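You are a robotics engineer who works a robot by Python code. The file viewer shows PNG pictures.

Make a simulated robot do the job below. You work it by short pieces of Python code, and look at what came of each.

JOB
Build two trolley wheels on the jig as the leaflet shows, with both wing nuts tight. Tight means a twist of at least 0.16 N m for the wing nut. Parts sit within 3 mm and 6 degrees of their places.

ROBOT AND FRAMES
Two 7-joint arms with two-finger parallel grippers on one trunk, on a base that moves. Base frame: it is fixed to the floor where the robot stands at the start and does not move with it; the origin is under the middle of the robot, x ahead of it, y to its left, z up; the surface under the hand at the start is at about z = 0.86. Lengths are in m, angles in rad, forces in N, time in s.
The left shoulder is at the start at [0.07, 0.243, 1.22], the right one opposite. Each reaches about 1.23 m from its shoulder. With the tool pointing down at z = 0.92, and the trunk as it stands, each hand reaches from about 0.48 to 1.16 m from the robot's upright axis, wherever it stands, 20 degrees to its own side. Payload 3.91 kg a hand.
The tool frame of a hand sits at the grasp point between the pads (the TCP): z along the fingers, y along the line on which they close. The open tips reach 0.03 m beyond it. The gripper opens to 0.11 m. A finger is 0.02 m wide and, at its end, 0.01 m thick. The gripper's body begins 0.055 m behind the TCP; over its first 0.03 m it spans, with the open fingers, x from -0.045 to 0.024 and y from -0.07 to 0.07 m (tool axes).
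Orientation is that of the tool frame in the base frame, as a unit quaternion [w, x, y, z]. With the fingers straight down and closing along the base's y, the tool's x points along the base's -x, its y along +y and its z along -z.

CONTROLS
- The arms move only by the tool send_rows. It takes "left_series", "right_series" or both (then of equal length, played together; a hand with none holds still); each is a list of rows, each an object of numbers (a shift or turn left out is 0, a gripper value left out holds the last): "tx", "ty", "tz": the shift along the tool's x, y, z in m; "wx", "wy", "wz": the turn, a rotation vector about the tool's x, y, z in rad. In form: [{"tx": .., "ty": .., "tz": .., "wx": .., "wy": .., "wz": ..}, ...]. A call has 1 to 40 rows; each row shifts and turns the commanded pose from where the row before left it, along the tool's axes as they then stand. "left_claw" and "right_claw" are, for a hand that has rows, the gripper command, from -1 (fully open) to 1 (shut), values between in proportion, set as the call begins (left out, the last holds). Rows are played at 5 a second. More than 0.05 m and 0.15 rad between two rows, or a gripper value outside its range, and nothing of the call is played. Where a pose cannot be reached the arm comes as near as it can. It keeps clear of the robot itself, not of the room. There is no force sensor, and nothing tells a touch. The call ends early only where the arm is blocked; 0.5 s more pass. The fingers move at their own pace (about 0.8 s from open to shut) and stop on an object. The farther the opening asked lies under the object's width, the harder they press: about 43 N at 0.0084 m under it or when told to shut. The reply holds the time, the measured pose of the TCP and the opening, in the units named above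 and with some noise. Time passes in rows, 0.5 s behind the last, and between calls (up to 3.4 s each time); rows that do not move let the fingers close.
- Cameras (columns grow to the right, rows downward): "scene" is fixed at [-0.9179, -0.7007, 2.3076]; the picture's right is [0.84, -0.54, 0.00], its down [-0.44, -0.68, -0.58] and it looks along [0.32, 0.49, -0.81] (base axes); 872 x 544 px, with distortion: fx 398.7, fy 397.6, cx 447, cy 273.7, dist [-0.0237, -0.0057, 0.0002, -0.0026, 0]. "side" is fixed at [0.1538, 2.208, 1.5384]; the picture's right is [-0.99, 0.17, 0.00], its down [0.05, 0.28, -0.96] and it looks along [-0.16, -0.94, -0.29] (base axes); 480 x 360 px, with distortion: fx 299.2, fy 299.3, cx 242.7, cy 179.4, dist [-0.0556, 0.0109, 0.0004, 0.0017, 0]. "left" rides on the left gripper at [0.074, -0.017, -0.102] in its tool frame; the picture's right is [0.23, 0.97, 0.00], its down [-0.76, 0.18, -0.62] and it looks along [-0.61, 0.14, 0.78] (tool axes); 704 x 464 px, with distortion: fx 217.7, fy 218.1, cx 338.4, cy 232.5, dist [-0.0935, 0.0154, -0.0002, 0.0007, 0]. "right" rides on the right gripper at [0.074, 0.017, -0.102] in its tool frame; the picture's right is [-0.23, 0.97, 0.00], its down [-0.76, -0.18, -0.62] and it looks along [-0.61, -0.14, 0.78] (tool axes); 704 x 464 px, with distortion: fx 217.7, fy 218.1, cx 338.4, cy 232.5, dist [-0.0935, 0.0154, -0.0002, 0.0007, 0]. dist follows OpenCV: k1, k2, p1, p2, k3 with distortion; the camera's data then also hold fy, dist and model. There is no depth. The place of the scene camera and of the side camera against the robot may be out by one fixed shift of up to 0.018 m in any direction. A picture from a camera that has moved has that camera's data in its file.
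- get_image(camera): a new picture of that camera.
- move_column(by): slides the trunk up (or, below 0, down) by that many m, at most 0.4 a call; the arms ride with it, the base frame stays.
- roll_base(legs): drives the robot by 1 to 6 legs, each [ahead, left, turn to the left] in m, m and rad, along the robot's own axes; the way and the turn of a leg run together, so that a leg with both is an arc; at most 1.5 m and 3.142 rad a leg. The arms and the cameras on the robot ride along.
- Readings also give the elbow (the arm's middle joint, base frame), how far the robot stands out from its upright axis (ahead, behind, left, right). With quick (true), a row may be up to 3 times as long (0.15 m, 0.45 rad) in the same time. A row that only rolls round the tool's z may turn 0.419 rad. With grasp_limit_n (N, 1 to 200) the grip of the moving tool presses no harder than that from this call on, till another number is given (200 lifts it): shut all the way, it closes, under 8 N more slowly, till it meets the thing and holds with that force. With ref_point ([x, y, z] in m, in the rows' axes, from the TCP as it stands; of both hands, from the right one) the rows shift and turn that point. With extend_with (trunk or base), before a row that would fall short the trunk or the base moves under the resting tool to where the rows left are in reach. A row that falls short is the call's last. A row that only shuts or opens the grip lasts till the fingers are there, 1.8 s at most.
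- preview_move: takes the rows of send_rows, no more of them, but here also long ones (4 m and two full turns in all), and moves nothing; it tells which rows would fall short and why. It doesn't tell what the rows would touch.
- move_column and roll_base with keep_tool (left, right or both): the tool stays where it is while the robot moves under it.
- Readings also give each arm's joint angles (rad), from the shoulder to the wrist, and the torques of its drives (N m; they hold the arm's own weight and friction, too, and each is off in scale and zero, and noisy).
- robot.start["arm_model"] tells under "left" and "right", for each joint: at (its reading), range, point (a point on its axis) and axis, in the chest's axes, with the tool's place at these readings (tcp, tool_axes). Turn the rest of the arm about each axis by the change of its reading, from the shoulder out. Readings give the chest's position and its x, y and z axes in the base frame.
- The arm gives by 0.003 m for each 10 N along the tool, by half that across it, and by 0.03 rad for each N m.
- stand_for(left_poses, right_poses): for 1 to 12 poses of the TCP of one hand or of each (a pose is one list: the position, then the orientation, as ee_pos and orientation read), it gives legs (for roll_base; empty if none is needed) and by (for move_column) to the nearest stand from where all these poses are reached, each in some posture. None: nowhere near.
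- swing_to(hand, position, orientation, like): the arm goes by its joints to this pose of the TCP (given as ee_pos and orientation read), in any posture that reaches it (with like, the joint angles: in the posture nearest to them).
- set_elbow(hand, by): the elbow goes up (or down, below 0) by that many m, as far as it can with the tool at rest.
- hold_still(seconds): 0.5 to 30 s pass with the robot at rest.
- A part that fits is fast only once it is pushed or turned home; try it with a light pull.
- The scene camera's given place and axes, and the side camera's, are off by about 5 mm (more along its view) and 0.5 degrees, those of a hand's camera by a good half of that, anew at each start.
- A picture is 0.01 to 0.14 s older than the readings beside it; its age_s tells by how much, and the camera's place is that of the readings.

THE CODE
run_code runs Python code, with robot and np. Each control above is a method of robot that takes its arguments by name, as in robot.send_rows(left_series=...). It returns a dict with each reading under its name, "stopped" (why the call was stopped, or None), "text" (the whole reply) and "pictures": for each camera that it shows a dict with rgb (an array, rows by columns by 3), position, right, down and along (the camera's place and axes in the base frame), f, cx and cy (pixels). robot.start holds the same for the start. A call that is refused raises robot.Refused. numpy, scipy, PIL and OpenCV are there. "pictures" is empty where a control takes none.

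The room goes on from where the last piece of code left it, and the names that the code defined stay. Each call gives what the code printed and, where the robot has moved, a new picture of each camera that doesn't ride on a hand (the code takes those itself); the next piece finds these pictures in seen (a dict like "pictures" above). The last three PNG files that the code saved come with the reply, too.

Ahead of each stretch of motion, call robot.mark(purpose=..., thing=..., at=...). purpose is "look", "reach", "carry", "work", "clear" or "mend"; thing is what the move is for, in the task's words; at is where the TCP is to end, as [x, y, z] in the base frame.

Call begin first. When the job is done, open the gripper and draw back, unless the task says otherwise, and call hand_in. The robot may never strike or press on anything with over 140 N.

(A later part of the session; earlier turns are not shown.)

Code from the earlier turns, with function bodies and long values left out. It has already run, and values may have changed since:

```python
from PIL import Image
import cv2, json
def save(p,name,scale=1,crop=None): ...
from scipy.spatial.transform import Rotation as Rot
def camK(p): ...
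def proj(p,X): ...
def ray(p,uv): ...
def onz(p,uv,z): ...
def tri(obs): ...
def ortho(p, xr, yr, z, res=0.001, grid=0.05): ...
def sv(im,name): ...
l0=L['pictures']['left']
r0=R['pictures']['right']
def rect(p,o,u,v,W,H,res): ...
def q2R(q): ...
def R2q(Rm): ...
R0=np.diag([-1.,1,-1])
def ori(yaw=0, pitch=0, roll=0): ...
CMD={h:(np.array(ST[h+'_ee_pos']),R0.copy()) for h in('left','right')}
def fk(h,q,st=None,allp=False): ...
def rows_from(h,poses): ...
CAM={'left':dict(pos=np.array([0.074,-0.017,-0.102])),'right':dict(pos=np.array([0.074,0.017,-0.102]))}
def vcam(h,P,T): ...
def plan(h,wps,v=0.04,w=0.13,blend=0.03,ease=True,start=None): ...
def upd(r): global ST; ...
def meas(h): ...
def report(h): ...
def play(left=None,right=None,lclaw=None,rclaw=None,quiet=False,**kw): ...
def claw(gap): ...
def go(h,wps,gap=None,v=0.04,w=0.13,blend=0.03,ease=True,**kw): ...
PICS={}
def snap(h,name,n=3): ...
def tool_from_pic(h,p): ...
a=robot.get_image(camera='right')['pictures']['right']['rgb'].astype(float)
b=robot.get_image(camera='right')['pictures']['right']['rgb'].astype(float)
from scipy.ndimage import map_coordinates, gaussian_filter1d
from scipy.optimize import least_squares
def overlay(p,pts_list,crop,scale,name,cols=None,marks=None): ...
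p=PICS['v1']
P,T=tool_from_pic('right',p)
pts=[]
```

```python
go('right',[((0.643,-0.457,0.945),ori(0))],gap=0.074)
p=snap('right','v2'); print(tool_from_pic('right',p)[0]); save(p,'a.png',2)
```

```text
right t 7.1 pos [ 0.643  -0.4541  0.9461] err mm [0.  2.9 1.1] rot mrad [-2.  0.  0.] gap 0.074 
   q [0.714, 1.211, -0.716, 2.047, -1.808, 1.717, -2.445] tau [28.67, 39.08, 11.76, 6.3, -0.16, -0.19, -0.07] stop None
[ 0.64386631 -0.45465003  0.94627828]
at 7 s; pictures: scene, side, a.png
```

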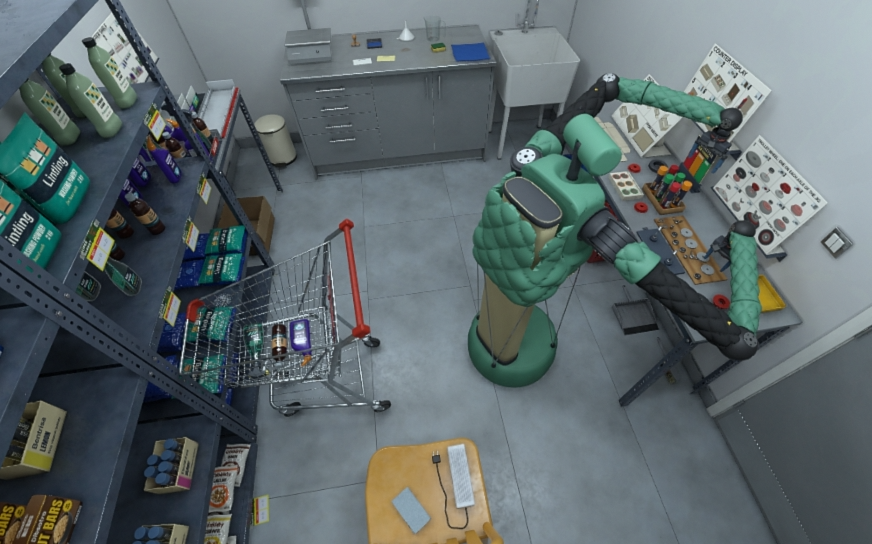

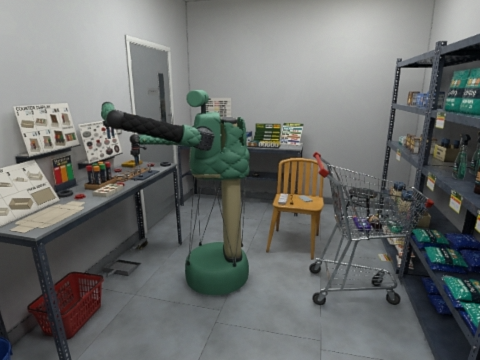

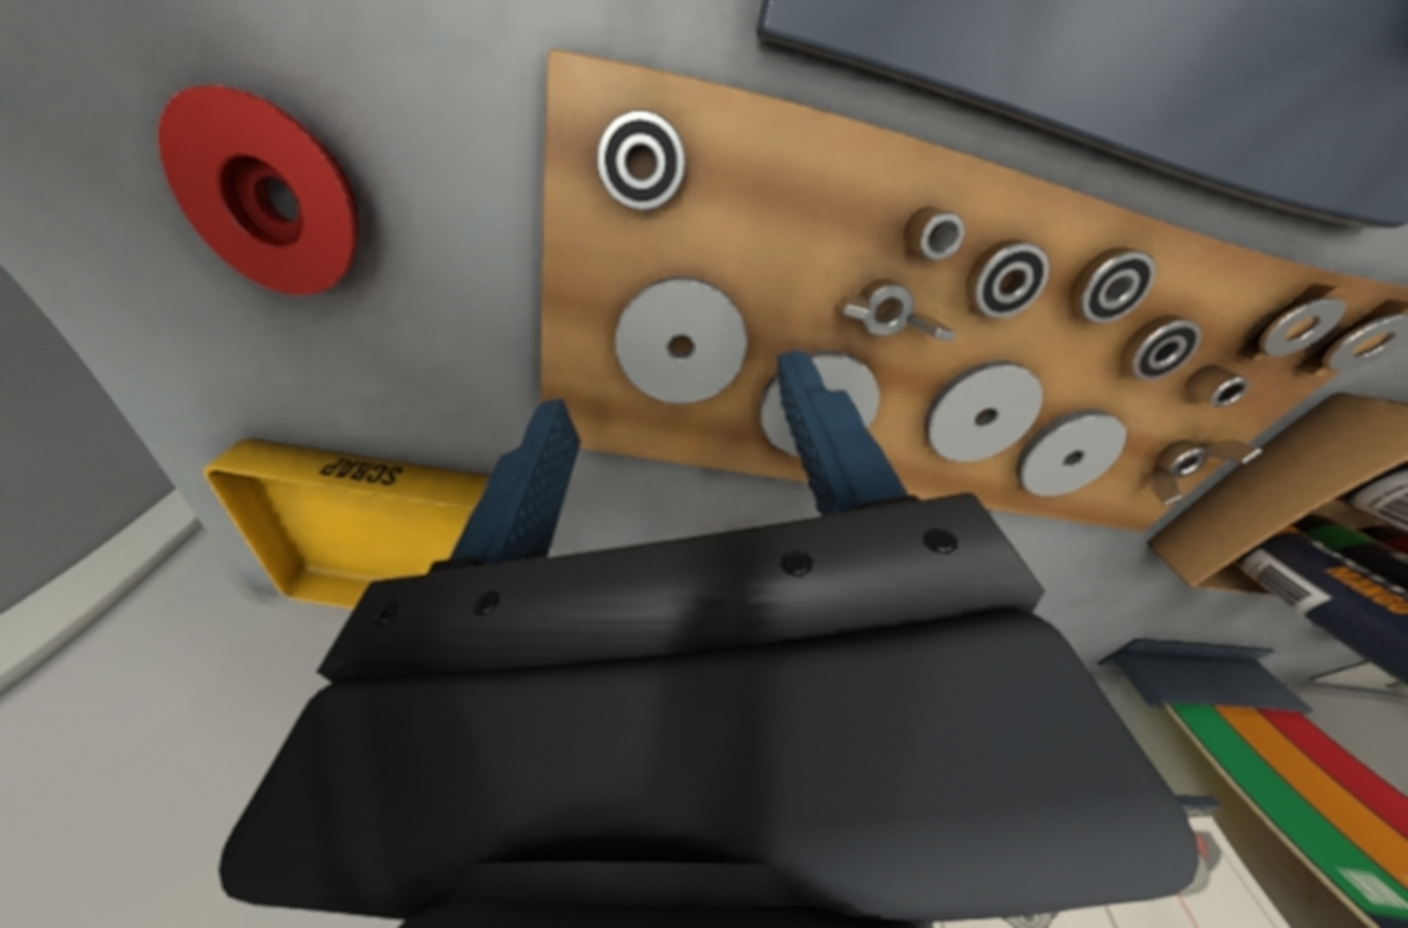

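```python
CMD['right']=(CMD['right'][0]+np.array([-0.0002,0.0027,0.0009]),CMD['right'][1])
for nm,pp,h in(('r0',r0,'right'),('l0',l0,'left')):
    q=dict(pp); q['hand']=h; q['tcp']=(np.array(robot.start[h+'_ee_pos']),R0); q['gap']=0.11; PICS[nm]=q
CORR={'left':np.zeros(6),'right':np.zeros(6)}; DP={}
def toolpose(nm):
    p=PICS[nm]; P,T=tool_from_pic(p['hand'],p); return (P+p['tcp'][0])/2,T
def mk(h,P,T,corr):
    Rc=CAM[h]['R']@Rot.from_rotvec(corr[3:]).as_matrix().T
    A=Rc@T.T; return dict(f=217.7,fy=218.1,cx=338.4,cy=232.5,dist=r0['dist'],position=P+T@(CAM[h]['pos']+corr[:3]),right=A[0],down=A[1],along=A[2])
def cpose(nm,dp=None):
    P,T=toolpose(nm); dp=DP.get(nm,np.zeros(6)) if dp is None else dp
    return P+dp[:3],Rot.from_rotvec(dp[3:]).as_matrix()@T
def cam(nm,corr=None,dp=None):
    p=PICS[nm]; h=p['hand']; P,T=cpose(nm,dp)
    c=mk(h,P,T,CORR[h] if corr is None else corr); c['rgb']=p['rgb']; return c
def circ(c,r,n=48,a0=0,a1=360,U=None):
    a=np.radians(np.linspace(a0,a1,n,endpoint=False)); d=np.stack([np.cos(a),np.sin(a),0*a],-1)
    if U is not None: d=d@U.T
    return np.asarray(c)+r*d
CH={'b':(0,0,1),'g':(1/3,1/3,1/3),'r':(1,-0.5,-0.5)}
def edges(p,c,r,pol,ch='g',span=0.003,n=48,a0=0,a1=360,thr=4,U=None,nomask=False):
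    """edge pixels near a circle; pol=+1: brighter inside"""
    img=p['rgb'].astype(float)@np.array(CH[ch] if isinstance(ch,str) else ch,float)
    rgb=p['rgb'].astype(float); blue=((rgb[...,2]-rgb[...,0]>22)&(rgb[...,2]>1.55*rgb[...,0])).astype(np.uint8); blue=cv2.dilate(blue,np.ones((5,5),np.uint8))
    A=proj(p,circ(c,max(r-span,1e-4),n,a0,a1,U)); B=proj(p,circ(c,r+span,n,a0,a1,U)); out=[]
    for a,b in zip(A,B):
        if min(a[0],b[0],a[1],b[1])<2 or max(a[0],b[0])>701 or max(a[1],b[1])>461: continue
        Ln=np.linalg.norm(b-a); m=int(Ln*5)+3; s=np.linspace(-1/Ln,1+1/Ln,m+10); pts=a+(b-a)*s[:,None]
        prof=map_coordinates(img,[pts[:,1],pts[:,0]],order=3,mode='nearest',prefilter=False)
        g=-pol*np.gradient(prof,(s[1]-s[0])*Ln); k=int(np.argmax(g))
        if k<2 or k>len(s)-3 or g[k]<thr: continue
        den=g[k-1]-2*g[k]+g[k+1]; kk=k+(0.5*(g[k-1]-g[k+1])/den if den<0 else 0)
        q=a+(b-a)*(s[0]+kk*(s[1]-s[0]))
        if not nomask and blue[int(round(np.clip(q[1],0,463))),int(round(np.clip(q[0],0,703)))]: continue
        out.append(q)
    return np.array(out).reshape(-1,2)
def fitxy(p,uv,z,r0_,c0,fixr=False):
    X=onz(p,uv,z).reshape(-1,3)[:,:2]
    f=lambda v:np.linalg.norm(X-v[:2],axis=1)-(r0_ if fixr else v[2])
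    s=least_squares(f,[c0[0],c0[1],r0_],loss='cauchy',f_scale=0.0002,x_scale=1e-3)
    return np.array([s.x[0],s.x[1],z]),s.x[2],f(s.x)
def find(p,c,r,pol,ch='g',spans=(0.004,0.002,0.0012),fixr=False,**kw):
    c=np.array(c,float)
    for i,sp in enumerate(spans):
        uv=edges(p,c,r,pol,ch,sp,**kw)
        if len(uv)<8: return None
        c,r2,res=fitxy(p,uv,c[2],r,c,fixr or i==0)
        if not fixr and i>0: r=r2
    ok=np.abs(res)<max(3*np.median(np.abs(res)),0.0002)
    return dict(c=c,r=r,uv=uv[ok],rms=float(res[ok].std()),n=int(ok.sum()))
# name: centre, radius, polarity, channel, search spans
F={'d1':([0.750,-0.258,0.873],0.028,1,'b'),'d2':([0.709,-0.316,0.873],0.028,1,'b'),'d3':([0.688,-0.398,0.873],0.028,1,'b'),'d4':([0.643,-0.455,0.873],0.028,1,'b'),
   'b1':([0.690,-0.234,0.875],0.0148,1,'b'),'b2':([0.654,-0.270,0.875],0.0148,1,'b'),'b3':([0.643,-0.318,0.875],0.0148,1,'b'),'b4':([0.573,-0.453,0.875],0.0148,1,'b'),
   'uB':([0.546,-0.592,0.878],0.0345,1,'r'),'uA':([0.808,-0.446,0.878],0.0345,1,'r')}
PIX={'r0':dict(d1=(987,356),d2=(944,334),d3=(873,329),d4=(821,300),b1=(1018,304),b2=(991,278),b3=(949,275),b4=(819,232),uB=(673,236),uA=(830,426)),
     'v1':dict(d1=(951,405),d3=(757,401),d4=(661,377),b1=(985,326),b2=(929,295),b3=(854,305),b4=(619,286),uB=(420,335)),
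     'v2':dict(d1=(1073,457),d2=(986,416),d4=(680,346),b1=(1166,349),b2=(1119,287),b3=(1013,281),b4=(641,160),uB=(261,200)),
     'l0':dict(d1=(556,185),d2=(494,121),d3=(397,72),b1=(591,116),b2=(552,54),b3=(493,22),uA=(362,218))}
OBS={}
for nm,d in PIX.items():
    c=cam(nm)
    for k,px in d.items():
        f=F[k]; o=find(c,onz(c,np.array(px)/2-0.25,f[0][2]),f[1],f[2],f[3],spans=(0.003,0.0025,0.002))
        if o: OBS[nm,k]=o['uv']; print(nm,k,np.round(o['c'],4),round(o['r'],4),round(o['rms']*1e3,2),o['n'])
overlay(PICS['v2'],[v_ for (n_,k),v_ in OBS.items() if n_=='v2'],(60,30,620,260),3,'a.png');
```

```text
r0 d1 [ 0.7502 -0.2593  0.873 ] 0.0278 0.24 41
r0 d2 [ 0.7111 -0.3159  0.873 ] 0.0273 0.35 39
r0 d3 [ 0.6883 -0.3981  0.873 ] 0.0276 0.2 28
r0 d4 [ 0.6432 -0.4553  0.873 ] 0.0275 0.25 46
r0 b1 [ 0.6907 -0.2344  0.875 ] 0.0158 0.44 32
r0 b2 [ 0.6551 -0.2697  0.875 ] 0.0158 0.36 39
r0 b3 [ 0.6434 -0.3182  0.875 ] 0.0155 0.32 36
r0 b4 [ 0.5739 -0.4529  0.875 ] 0.0156 0.19 43
r0 uB [ 0.5458 -0.5953  0.878 ] 0.0344 0.1 43
r0 uA [ 0.8065 -0.4489  0.878 ] 0.0346 0.18 30
v1 d1 [ 0.7486 -0.2593  0.873 ] 0.0281 0.16 25
v1 d3 [ 0.6873 -0.3975  0.873 ] 0.0277 0.13 41
v1 d4 [ 0.6421 -0.4544  0.873 ] 0.0277 0.2 44
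v1 b1 [ 0.6898 -0.2344  0.875 ] 0.0154 0.51 44
v1 b2 [ 0.6539 -0.2701  0.875 ] 0.0149 0.25 38
v1 b3 [ 0.6425 -0.3179  0.875 ] 0.0151 0.21 44
v1 b4 [ 0.5731 -0.4525  0.875 ] 0.0149 0.15 47
v1 uB [ 0.5457 -0.5902  0.878 ] 0.0343 0.21 43
v2 d1 [ 0.7494 -0.2572  0.873 ] 0.0281 0.33 48
v2 d2 [ 0.71   -0.3143  0.873 ] 0.028 0.23 45
v2 d4 [ 0.6428 -0.4531  0.873 ] 0.0277 0.1 40
v2 b1 [ 0.6889 -0.2335  0.875 ] 0.0147 0.35 33
v2 b2 [ 0.6541 -0.2684  0.875 ] 0.0148 0.36 43
v2 b3 [ 0.6429 -0.3164  0.875 ] 0.0147 0.22 43
v2 b4 [ 0.5739 -0.4513  0.875 ] 0.0145 0.06 48
v2 uB [ 0.5479 -0.5884  0.878 ] 0.034 0.17 42
l0 d1 [ 0.7429 -0.2556  0.873 ] 0.0281 0.17 42
l0 d2 [ 0.7037 -0.3138  0.873 ] 0.028 0.11 40
l0 d3 [ 0.682  -0.3973  0.873 ] 0.0282 0.18 48
l0 b1 [ 0.6824 -0.2308  0.875 ] 0.0156 0.15 43
l0 b2 [ 0.6462 -0.2679  0.875 ] 0.0155 0.14 48
l0 b3 [ 0.635  -0.3165  0.875 ] 0.0156 0.11 34
l0 uA [ 0.8064 -0.4419  0.878 ] 0.0352 0.24 46
at 7 s; pictures: a.png
```

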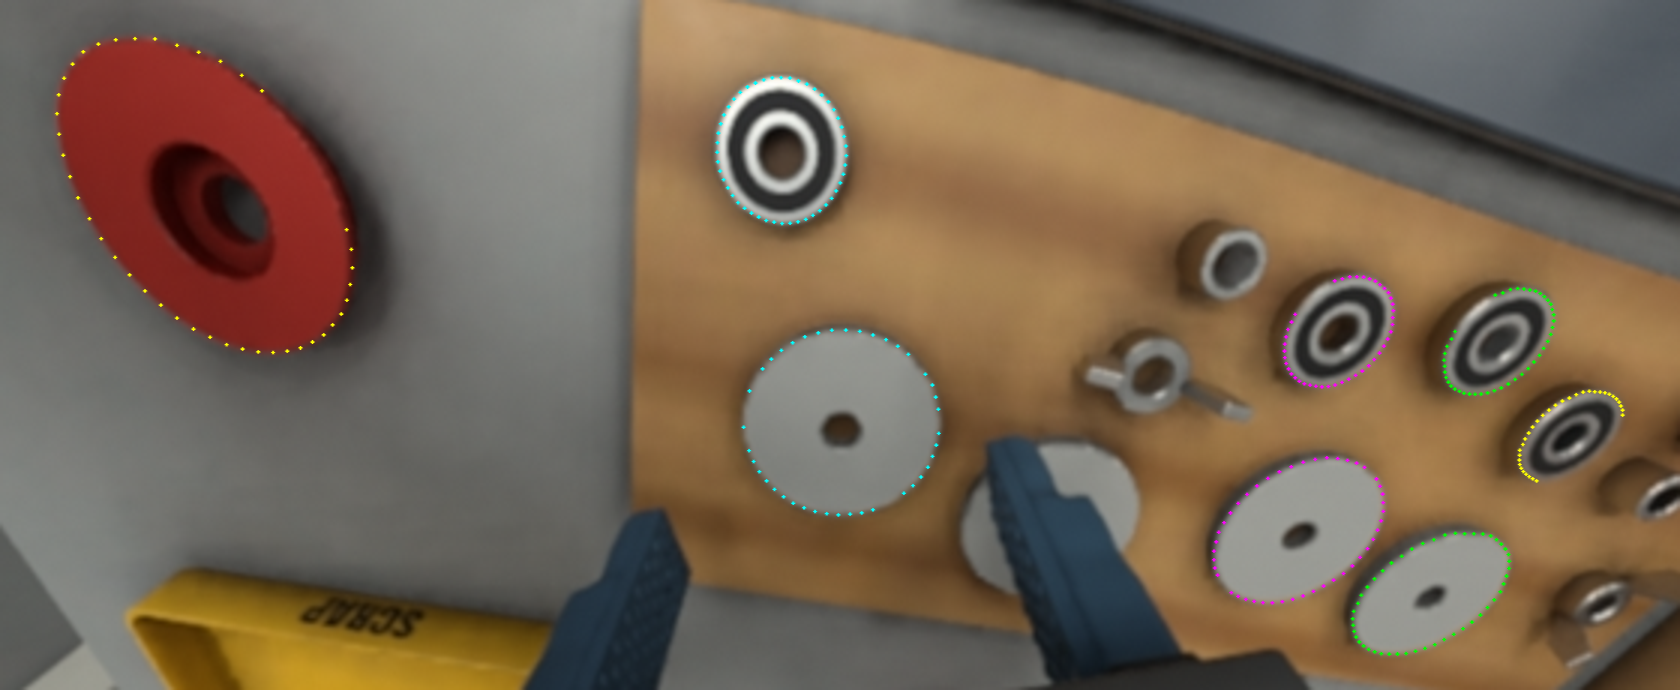

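```python
def zoom(p,crop,scale,gamma=1.0,tick=5):
    im=np.array(Image.fromarray(p['rgb']).crop(crop).resize(((crop[2]-crop[0])*scale,(crop[3]-crop[1])*scale),Image.BICUBIC))
    im=(255*(im/255.)**gamma).astype(np.uint8)
    if tick:
        for x in range(-(-crop[0]//tick)*tick,crop[2],tick):
            X=int((x-crop[0]+0.5)*scale); 
            if x%(2*tick)==0: cv2.putText(im,str(x),(X-12,12),0,0.4,(255,255,0),1)
            for y in range(-(-crop[1]//tick)*tick,crop[3],tick):
                Y=int((y-crop[1]+0.5)*scale); cv2.circle(im,(X,Y),1,(255,0,0) if (x%(2*tick) or y%(2*tick)) else (0,255,0),-1)
        for y in range(-(-crop[1]//(2*tick))*2*tick,crop[3],2*tick):
            cv2.putText(im,str(y),(0,int((y-crop[1]+0.5)*scale)+4),0,0.4,(255,255,0),1)
    return im
sv(np.vstack([np.hstack([zoom(PICS[n],(230,190,280,240),12,0.7),zoom(PICS[n],(405,160,455,210),12,0.7)]) for n in('leaf','r0')]),'a.png')
sv(np.vstack([np.hstack([zoom(PICS['v2'],(255,185,305,235),12,0.7),zoom(PICS['v2'],(375,165,425,215),12,0.7)]),np.hstack([zoom(PICS['l0'],(220,155,270,205),12,0.7),zoom(PICS['l0'],(400,190,450,240),12,0.7)])]),'b.png')
```

```text
at 7 s; pictures: a.png, b.png
```

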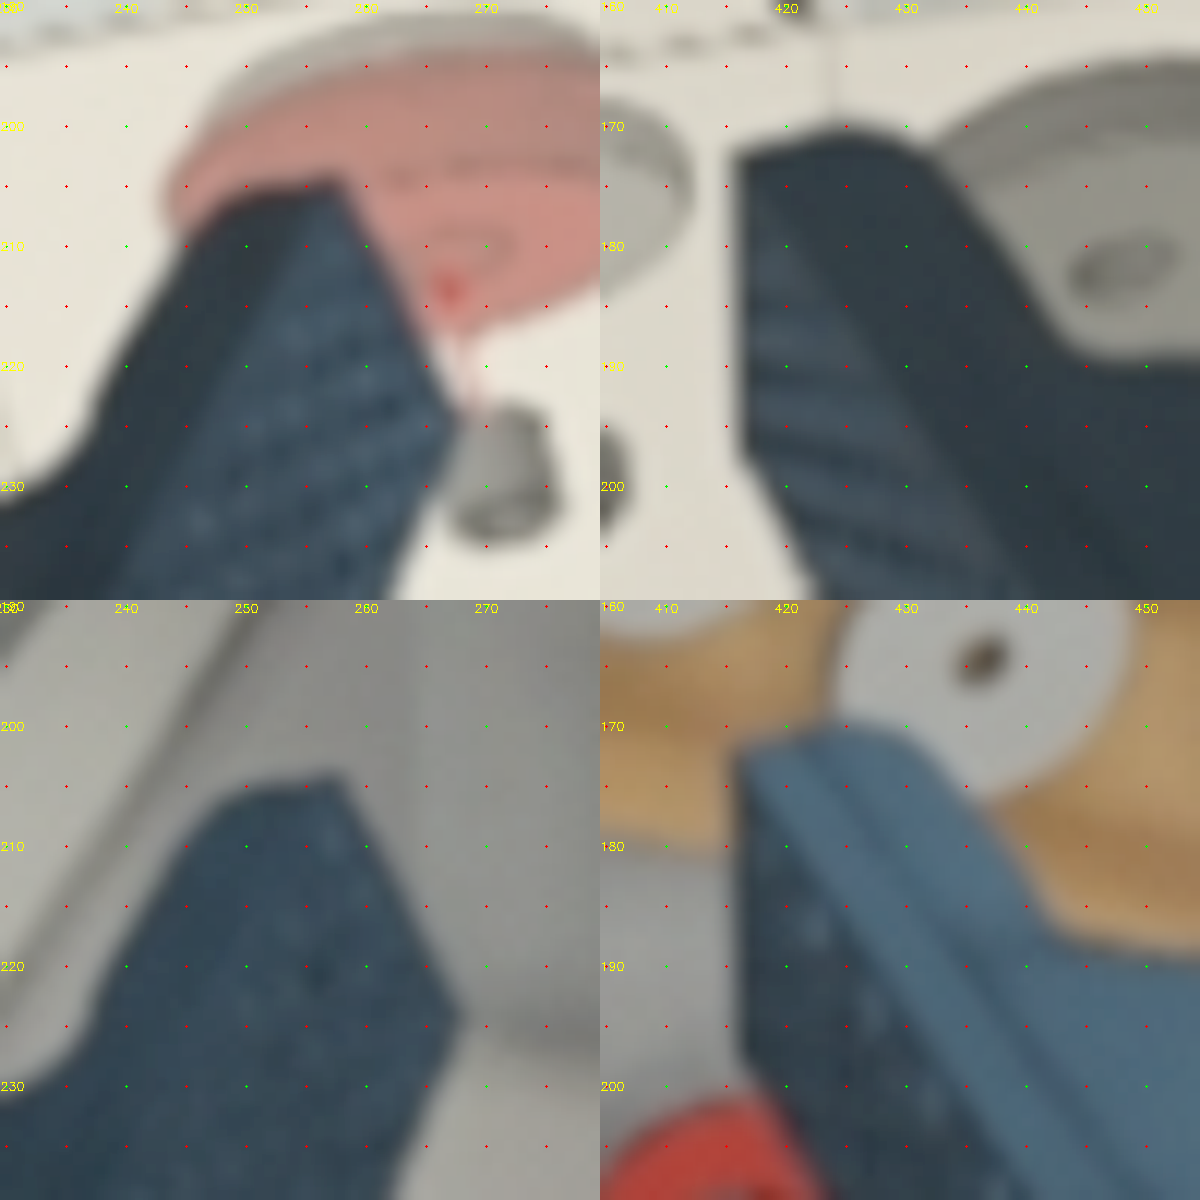

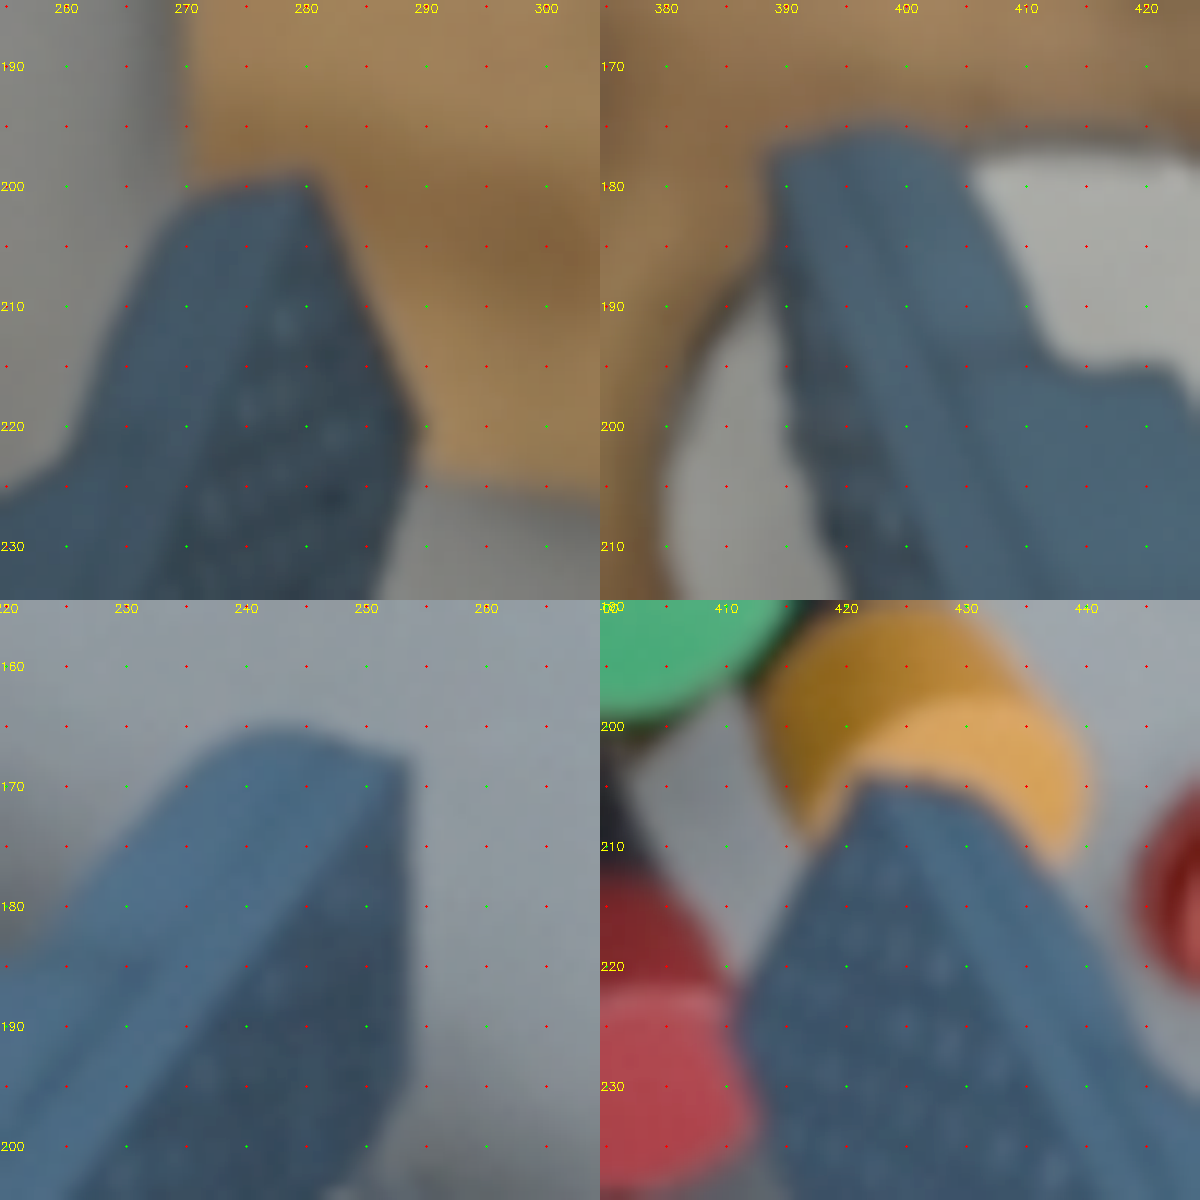

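```python
FING=[('right',(0.01,-0.055,0.03),(257.9,203.7)),('right',(-0.01,-0.055,0.03),(268.2,224.2)),('right',(0.01,0.055,0.03),(415.4,172.0)),('right',(-0.01,0.055,0.03),(416.0,197.6)),
      ('right',(0.01,-0.037,0.03),(280.8,198.7)),('right',(-0.01,-0.037,0.03),(290.0,220.2)),('right',(0.01,0.037,0.03),(388.2,177.4)),
      ('left',(0.01,-0.055,0.03),(253.6,167.6)),('left',(-0.01,-0.055,0.03),(254.0,194.0)),('left',(0.01,0.055,0.03),(420.7,203.4)),('left',(-0.01,0.055,0.03),(410.0,224.8))]
PT={}   # (picture,feature) -> (pixel, sigma)
X3={k:np.array(f[0],float) for k,f in F.items()}
def addcirc(nm,k,c,r,pol,ch,sig=0.2,**kw):
    p=cam(nm); o=find(p,c,r,pol,ch,**kw)
    if o is None: print('none',nm,k); return
    PT[nm,k]=(proj(p,o['c']),sig); OBS[nm,k]=o['uv']; X3.setdefault(k,o['c']); return o
for (nm,k),uv in list(OBS.items()):
    p=cam(nm); c,r,res=fitxy(p,uv,F[k][0][2],F[k][1],onz(p,uv.mean(0),F[k][0][2]))
    PT[nm,k]=(proj(p,c),0.2 if len(uv)>38 else 0.4)
# axle tips, boss tops, screws
for nm,k,px,z,r,pol in [('v1','tB',(421.2,44.6),0.959,0.0042,1),('v1','tA',(606.8,59.7),0.959,0.0042,1),('r0','tB',(505.2,76.3),0.959,0.0042,1),('r0','tA',(577.7,101.7),0.959,0.0042,1),
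                        ('v1','sB',(322.2,48.8),0.866,0.0045,1),('r0','sB',(436.7,61.8),0.866,0.0045,1)]:
    p=cam(nm); o=addcirc(nm,k,onz(p,px,z),r,pol,'g',spans=(0.002,0.0015,0.0012),n=24,sig=0.25); print(nm,k,o and (o['c'],o['r'],o['n'],PT[nm,k][0]))
ZG={'d':['d1','d2','d3','d4'],'b':['b1','b2','b3','b4'],'t':['tA','tB'],'u':['uA','uB']}
def BA(verbose=True,sp=0.0005,sr=0.0012):
    names=sorted({n for n,k in PT}); ks=sorted({k for n,k in PT})
    x0=np.r_[CORR['right'],CORR['left'],np.concatenate([DP.get(n,np.zeros(6)) for n in names]),np.concatenate([X3[k] for k in ks])]
    TP={n:toolpose(n) for n in names}; byn={n:[k for m,k in PT if m==n] for n in names}
    def unpack(x):
        return {'right':x[:6],'left':x[6:12]},{n:x[12+6*i:18+6*i] for i,n in enumerate(names)},{k:x[12+6*len(names)+3*i:15+6*len(names)+3*i] for i,k in enumerate(ks)}
    def f(x,show=False):
        C,D,X=unpack(x); r=[]
        for h in C: r+=[C[h][:3]/0.002,C[h][3:]/0.004]
        for n in names:
            r+=[D[n][:3]/sp,D[n][3:]/sr]; h=PICS[n]['hand']; P,T=TP[n]
            c=mk(h,P+D[n][:3],Rot.from_rotvec(D[n][3:]).as_matrix()@T,C[h])
            e=proj(c,np.array([X[k] for k in byn[n]]))-np.array([PT[n,k][0] for k in byn[n]]); s=np.array([PT[n,k][1] for k in byn[n]])
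            r.append((e/s[:,None]).ravel())
            if show: print(n,'dp',np.round(D[n]*1e3,1),'rms px %.2f'%np.sqrt((e**2).mean()),{k:np.round(ee,1).tolist() for k,ee in zip(byn[n],e) if np.abs(ee).max()>0.5})
        for h in C:
            c=mk(h,np.zeros(3),np.eye(3),C[h]); e=proj(c,np.array([a[1] for a in FING if a[0]==h]))-np.array([a[2] for a in FING if a[0]==h]); r.append(e.ravel()/0.4)
            if show: print(h,'corr',np.round(C[h]*1e3,2),'finger res',np.round(e,1).tolist())
        for g in ZG.values():
            z=np.array([X[k][2] for k in g if k in X]); 
            if len(z)>1: r.append((z-z.mean())/0.0002)
        r.append(np.concatenate([(X[k]-X3[k])/0.01 for k in ks]))
        return np.concatenate(r)
    s=least_squares(f,x0,x_scale=1e-3,loss='soft_l1',f_scale=2.0)
    C,D,X=unpack(s.x); CORR.update(C); DP.update(D); X3.update(X)
    if verbose:
        f(s.x,True); cov=np.linalg.inv(s.jac.T@s.jac); sd=np.sqrt(np.diag(cov)); print('sd corr',np.round(sd[:12]*1e3,2))
        for i,k in enumerate(ks): print(k,np.round(X[k],4),np.round(sd[12+6*len(names)+3*i:][:3]*1e3,1))
BA()
```

```text
v1 tB (array([ 0.52303679, -0.32799534,  0.959     ]), np.float64(0.004095395121153294), 24, array([421.17521144,  44.46277659]))
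v1 tA (array([ 0.58202918, -0.19404655,  0.959     ]), np.float64(0.004017471988734964), 24, array([606.79699526,  59.95643152]))
r0 tB (array([ 0.52400559, -0.32647312,  0.959     ]), np.float64(0.004021014140716609), 23, array([504.90400439,  76.26558342]))
r0 tA (array([ 0.58309957, -0.19342687,  0.959     ]), np.float64(0.0036280520234926563), 24, array([577.65940484, 102.07305885]))
v1 sB (array([ 0.49177842, -0.39704971,  0.866     ]), np.float64(0.004121672760883392), 22, array([322.0523227 ,  48.87434096]))
r0 sB (array([ 0.49216444, -0.39703749,  0.866     ]), np.float64(0.004410714525959437), 21, array([436.69009308,  61.72623961]))
l0 dp [ 0.1 -0.1 -0.1 -0.  -0.1  0.1] rms px 0.09 {}
r0 dp [ 0.3  0.1 -0.1 -0.  -0.6  0.7] rms px 0.09 {}
v1 dp [-0.6  0.5  0.3  0.2  0.4  0.4] rms px 0.08 {}
v2 dp [ 0.2 -0.6 -0.1 -0.  -0.1 -1.4] rms px 0.25 {'b1': [0.3, 0.9]}
right corr [  1.36   1.6    0.03   1.7   -4.02 -12.55] finger res [[-0.4, -0.3], [0.6, 1.1], [0.1, -0.5], [-0.3, 0.4], [0.1, -0.3], [0.8, 0.9], [-0.4, -0.6]]
left corr [-3.83  0.99  6.24  0.41 -3.84  0.06] finger res [[0.4, -0.7], [-0.1, 1.2], [0.4, -0.9], [-1.2, 0.8]]
sd corr [0.37 0.34 0.38 1.81 2.25 2.12 0.5  0.43 0.42 2.15 2.74 2.39]
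b1 [ 0.688  -0.2294  0.8738] [0.7 0.6 0.8]
b2 [ 0.6524 -0.2657  0.874 ] [0.7 0.6 0.8]
b3 [ 0.6416 -0.3141  0.874 ] [0.6 0.5 0.8]
b4 [ 0.5736 -0.4505  0.874 ] [0.5 0.5 0.8]
d1 [ 0.7479 -0.2536  0.8723] [0.8 0.6 0.9]
d2 [ 0.7091 -0.3112  0.8722] [0.7 0.5 0.9]
d3 [ 0.6877 -0.3937  0.8722] [0.7 0.6 0.9]
d4 [ 0.643  -0.4515  0.8722] [0.6 0.5 0.9]
sB [ 0.491  -0.3957  0.8652] [0.6 0.6 1.6]
tA [ 0.5776 -0.1941  0.9619] [0.9 1.6 1.7]
tB [ 0.521  -0.3269  0.9619] [0.5 0.8 1.7]
uA [ 0.8122 -0.4416  0.8715] [0.9 0.9 0.9]
uB [ 0.5484 -0.5937  0.8715] [0.6 0.7 0.9]
at 7 s; pictures: none, as the robot has not moved
```

```python
sv(np.vstack([np.hstack([zoom(PICS['v2'],(255,10,295,50),10),zoom(PICS['v1'],(265,100,305,140),10),zoom(PICS['r0'],(377,80,417,120),10),zoom(PICS['v1'],(555,115,595,155),10)]),
 np.hstack([zoom(PICS['r0'],(535,125,575,165),10),zoom(PICS['l0'],(340,60,380,100),10),zoom(PICS['v1'],(275,205,315,245),10),zoom(PICS['r0'],(358,153,398,193),10)])]),'a.png')
sv(zoom(PICS['v2'],(410,90,704,270),5,tick=10),'b.png')
```

```text
at 7 s; pictures: a.png, b.png
```

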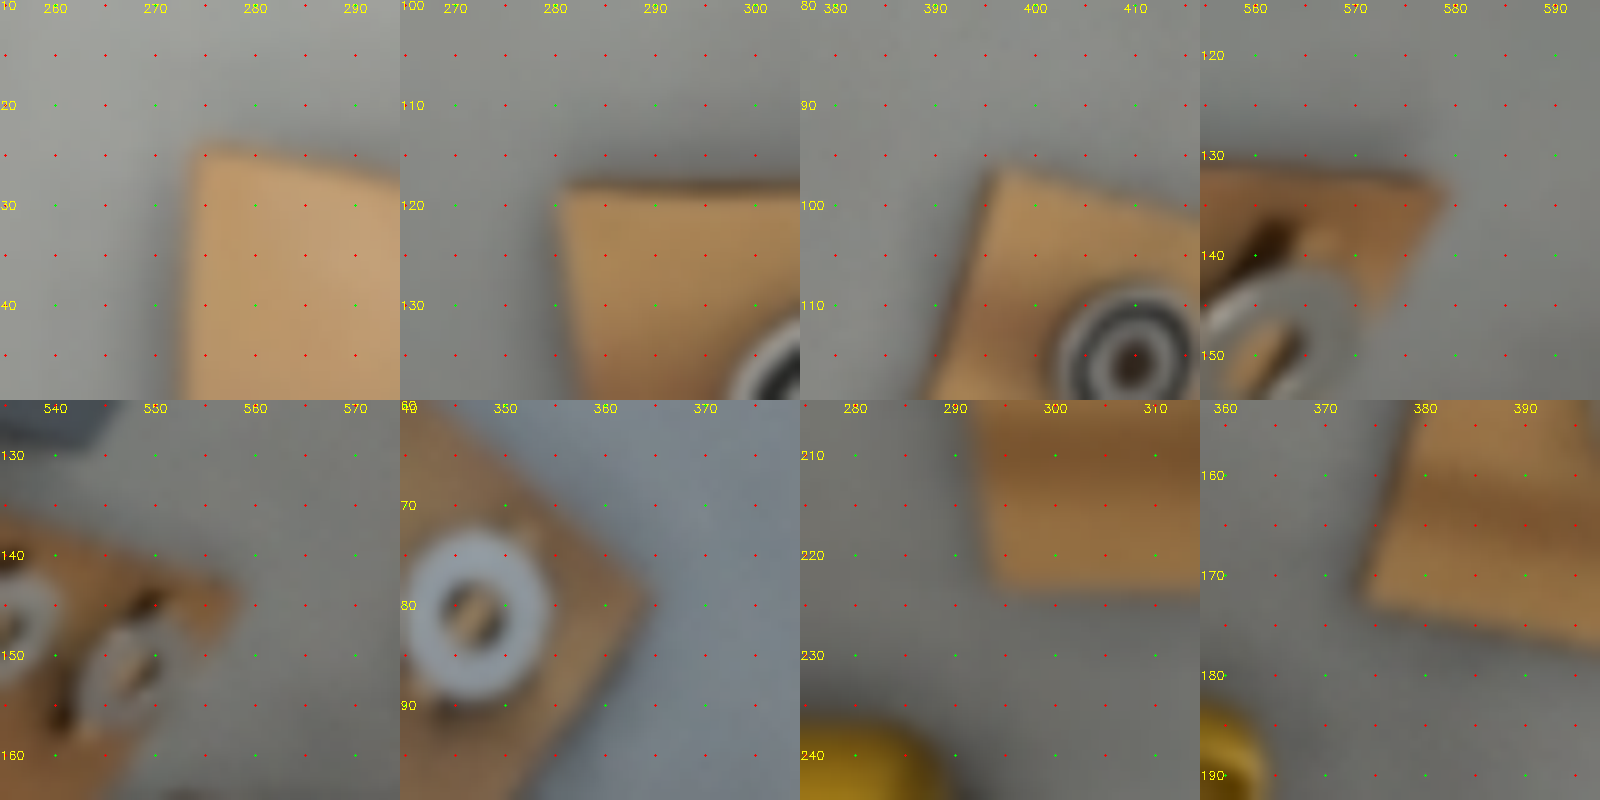

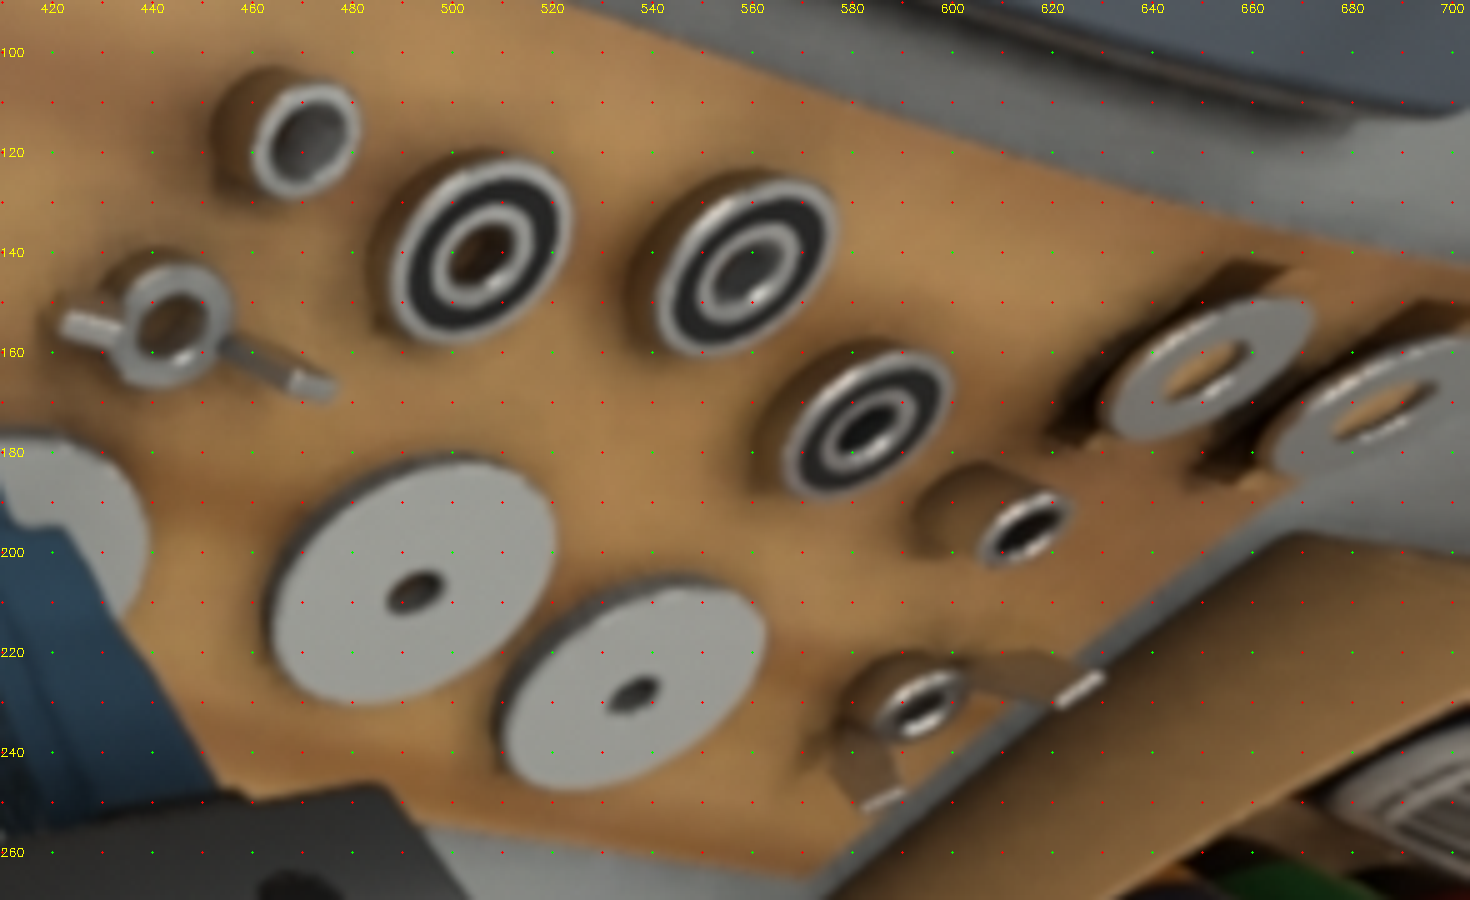

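```python
def addpt(nm,k,px,sig=0.5,z=None):
    PT[nm,k]=(np.array(px,float),sig)
    if k not in X3: X3[k]=onz(cam(nm),px,z)
for nm,k,px in [('v2','c1',(273.6,23.5)),('v1','c1',(280.3,118.5)),('r0','c1',(395.8,95.8)),('v1','c2',(580,133.2)),('r0','c2',(558.8,143.2)),('l0','c2',(365,79)),('v1','c3',(293.8,223.5)),('r0','c3',(373.8,172.5))]: addpt(nm,k,px,0.5,0.865)
ZG['c']=['c1','c2','c3']
for nm,k,px,z,r in [('v2','p1',(470.3,117.5),0.88,0.008),('v1','p1',(397.6,146),0.88,0.008),('v2','p2',(614,195.5),0.88,0.008),('v1','p2',(521,171.6),0.88,0.008),('l0','p2',(314,79.5),0.88,0.008),
      ('v2','n1',(444,154.5),0.877,0.010),('v1','n1',(389.6,168.3),0.877,0.010),('v2','n2',(593,231),0.877,0.010),('v1','n2',(521.8,198),0.877,0.010),('l0','n2',(314.8,111.3),0.877,0.010),
      ('v2','w1',(651,163.3),0.875,0.013),('v1','w1',(535,148.5),0.875,0.013),('l0','w1',(328.3,65.5),0.875,0.013),('v1','w2',(560.5,150.3),0.875,0.013),('l0','w2',(347,81),0.875,0.013),('v2','w2',(686.7,171.8),0.875,0.013)]:
    addpt(nm,k,px,0.5,z)
ZG.update(p=['p1','p2'],n=['n1','n2'],w=['w1','w2'])
BA()
c=cam('v2'); zt=X3['c1'][2]
ov=[]
for k,r in [('d1',.028),('d2',.028),('b1',.0148),('b2',.0148),('b3',.0148),('p1',.008),('p2',.008),('n1',.01),('n2',.01),('w1',.013),('w2',.013)]:
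    ov+=[proj(c,circ(X3[k],r,24)),proj(c,circ([*X3[k][:2],zt],r,24))]
overlay(c,ov,(410,90,704,270),5,'a.png',cols=[(0,255,0),(255,0,255)]*20);
```

```text
l0 dp [ 0.  -0.1 -0.1 -0.  -0.1  0.2] rms px 0.17 {'w1': [-0.0, -0.7]}
r0 dp [ 0.3  0.1 -0.   0.2 -0.6  0.8] rms px 0.21 {'c1': [0.4, 0.6], 'c2': [0.7, 0.3]}
v1 dp [-0.6  0.5  0.4  0.6  0.3  0.3] rms px 0.22 {'c2': [-0.5, -0.1], 'w1': [0.6, 0.1], 'w2': [0.8, 0.4]}
v2 dp [ 0.2 -0.5 -0.2 -0.6  0.  -1.5] rms px 0.23 {'b1': [0.5, 0.9]}
right corr [ 1.290e+00  1.650e+00 -1.000e-02  1.640e+00 -3.550e+00 -1.186e+01] finger res [[-0.4, -0.3], [0.6, 1.1], [0.1, -0.5], [-0.3, 0.4], [0.1, -0.3], [0.8, 0.9], [-0.5, -0.6]]
left corr [-3.88  0.86  6.25  0.04 -3.57 -0.91] finger res [[0.4, -0.8], [-0.1, 1.1], [0.4, -0.8], [-1.2, 0.9]]
sd corr [0.37 0.32 0.37 1.68 2.2  2.02 0.5  0.43 0.42 2.13 2.69 2.28]
b1 [ 0.688  -0.2294  0.8738] [0.7 0.6 0.8]
b2 [ 0.6525 -0.2657  0.874 ] [0.6 0.5 0.8]
b3 [ 0.6416 -0.3141  0.8739] [0.6 0.5 0.8]
b4 [ 0.5736 -0.4504  0.8739] [0.5 0.4 0.8]
c1 [ 0.5347 -0.4722  0.8634] [0.6 0.6 1.2]
c2 [ 0.6924 -0.1029  0.8635] [1.  1.  1.2]
c3 [ 0.6821 -0.535   0.8635] [1.1 0.9 1.2]
d1 [ 0.748  -0.2536  0.8721] [0.8 0.6 0.8]
d2 [ 0.7092 -0.3112  0.872 ] [0.7 0.5 0.8]
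d3 [ 0.6878 -0.3937  0.872 ] [0.7 0.5 0.8]
d4 [ 0.643  -0.4514  0.872 ] [0.6 0.4 0.8]
n1 [ 0.6437 -0.365   0.8744] [0.7 0.6 1.1]
n2 [ 0.7652 -0.1816  0.8744] [1.  0.9 1.1]
p1 [ 0.6168 -0.3488  0.8794] [0.6 0.6 1. ]
p2 [ 0.7134 -0.1914  0.8794] [0.9 0.8 1. ]
sB [ 0.491  -0.3955  0.8652] [0.5 0.5 1.6]
tA [ 0.5777 -0.194   0.9621] [0.9 1.6 1.7]
tB [ 0.5211 -0.3268  0.9621] [0.5 0.7 1.7]
uA [ 0.8124 -0.4414  0.8714] [0.9 0.9 0.9]
uB [ 0.5482 -0.5936  0.8714] [0.6 0.7 0.8]
w1 [ 0.6864 -0.1719  0.8757] [0.9 0.8 1. ]
w2 [ 0.7025 -0.1348  0.8757] [0.9 0.9 1. ]
at 7 s; pictures: a.png
```

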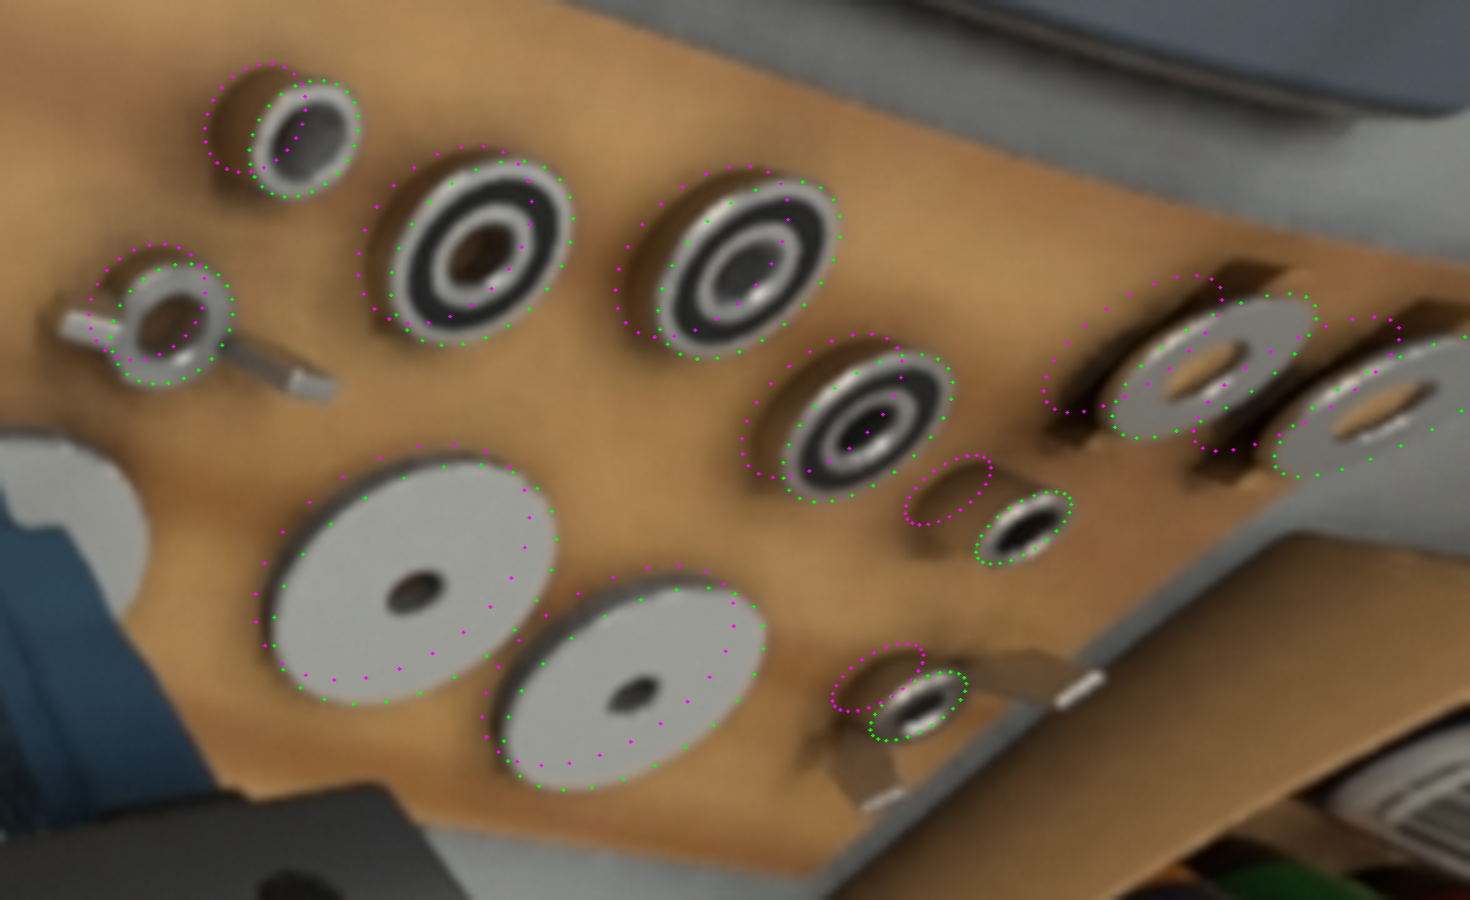

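```python
for nm in('v1','r0'):
    p=cam(nm)
    for k,k2 in(('tA','gA'),('tB','gB')):
        px={('v1','tA'):(530,61),('v1','tB'):(396,50.5),('r0','tA'):(540,95.5),('r0','tB'):(478,73.7)}[nm,k]
        print(nm,k,[ (z,np.round(proj(p,[*X3[k][:2],z]),1).tolist()) for z in(0.87,0.875,0.88,0.885,0.89,0.935,0.94)])
p=cam('v1'); ov=[]
for k in('tA','tB'):
    ov+=[proj(p,circ([*X3[k][:2],z],r,24)) for z,r in((0.868,0.017),(0.878,0.017),(0.885,0.0098),(0.885,0.005),(0.936,0.005),(X3[k][2],0.004))]
overlay(p,ov,(360,10,630,100),6,'a.png');
```

```text
v1 tA [(0.87, [522.0, 62.0]), (0.875, [525.1, 62.0]), (0.88, [528.3, 62.0]), (0.885, [531.7, 62.0]), (0.89, [535.1, 62.0]), (0.935, [573.6, 61.6]), (0.94, [579.0, 61.4])]
v1 tB [(0.87, [393.8, 51.3]), (0.875, [394.8, 51.0]), (0.88, [395.8, 50.8]), (0.885, [396.9, 50.5]), (0.89, [398.1, 50.2]), (0.935, [410.7, 47.0]), (0.94, [412.4, 46.6])]
r0 tA [(0.87, [537.2, 94.8]), (0.875, [539.0, 95.1]), (0.88, [540.9, 95.5]), (0.885, [542.8, 95.8]), (0.89, [544.7, 96.2]), (0.935, [564.1, 99.6]), (0.94, [566.5, 100.1])]
r0 tB [(0.87, [474.4, 73.6]), (0.875, [475.8, 73.7]), (0.88, [477.2, 73.9]), (0.885, [478.6, 74.0]), (0.89, [480.0, 74.1]), (0.935, [494.6, 75.4]), (0.94, [496.4, 75.6])]
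at 7 s; pictures: a.png
```

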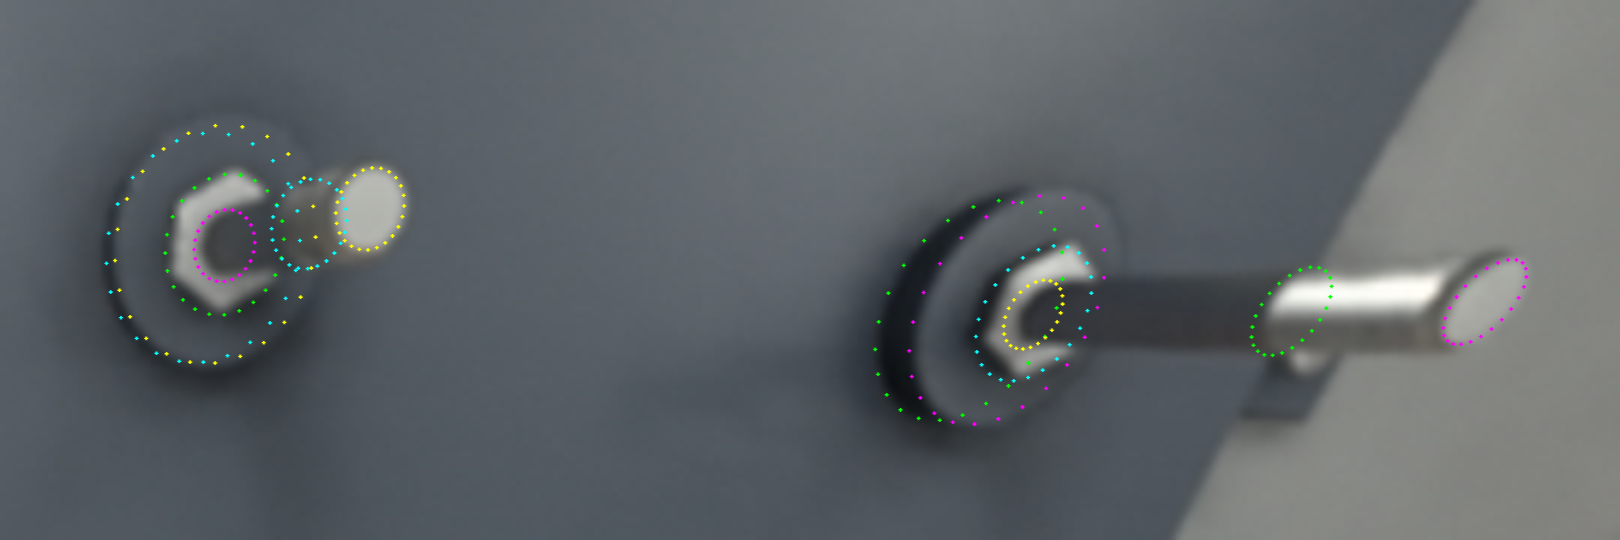

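```python
def grip(h,gap=0.0,force=None,n=1,**kw):
    a={h:[CMD[h]]*n,h[0]+'claw':claw(gap)}
    if force: a['grasp_limit_n']=force
    return play(**a,**kw)
print(cpose('v2')[0],CMD['right'][0])
tgt=np.array([*X3['d4'][:2],0.8962])
robot.mark(purpose='reach',thing='disc for the first wheel',at=tgt.tolist())
go('right',[(tgt,ori(0))],v=0.018)
p=snap('right','g1o')
grip('right',0,25)
p=snap('right','g1c'); print(toolpose('g1o')[0],toolpose('g1c')[0])
sv(np.hstack([zoom(PICS[n],(250,120,430,270),4,tick=0) for n in('g1o','g1c')]),'a.png')
```

```text
[ 0.64364675 -0.45484865  0.94600069] [ 0.6428 -0.4543  0.9459]
right t 8.4 pos [ 0.6408 -0.453   0.9035] err mm [-2.2 -1.6  7.3] rot mrad [-18. -10.   0.] gap 0.0741 
   q [0.67, 1.199, -0.749, 2.037, -1.876, 1.665, -2.445] tau [17.05, 32.8, 5.32, 2.58, 0.47, -0.77, -0.17] stop None
right t 11.5 pos [ 0.6414 -0.4514  0.9063] err mm [-1.6  0.  10.1] rot mrad [-2. -8. -2.] gap 0.0001 
   q [0.667, 1.203, -0.742, 2.035, -1.859, 1.653, -2.449] tau [12.84, 34.19, 3.75, 3.09, 0.23, -0.09, -0.14] stop None
[ 0.64139668 -0.45201713  0.90471623] [ 0.64204477 -0.45107811  0.90676506]
at 12 s; pictures: scene, side, a.png
```

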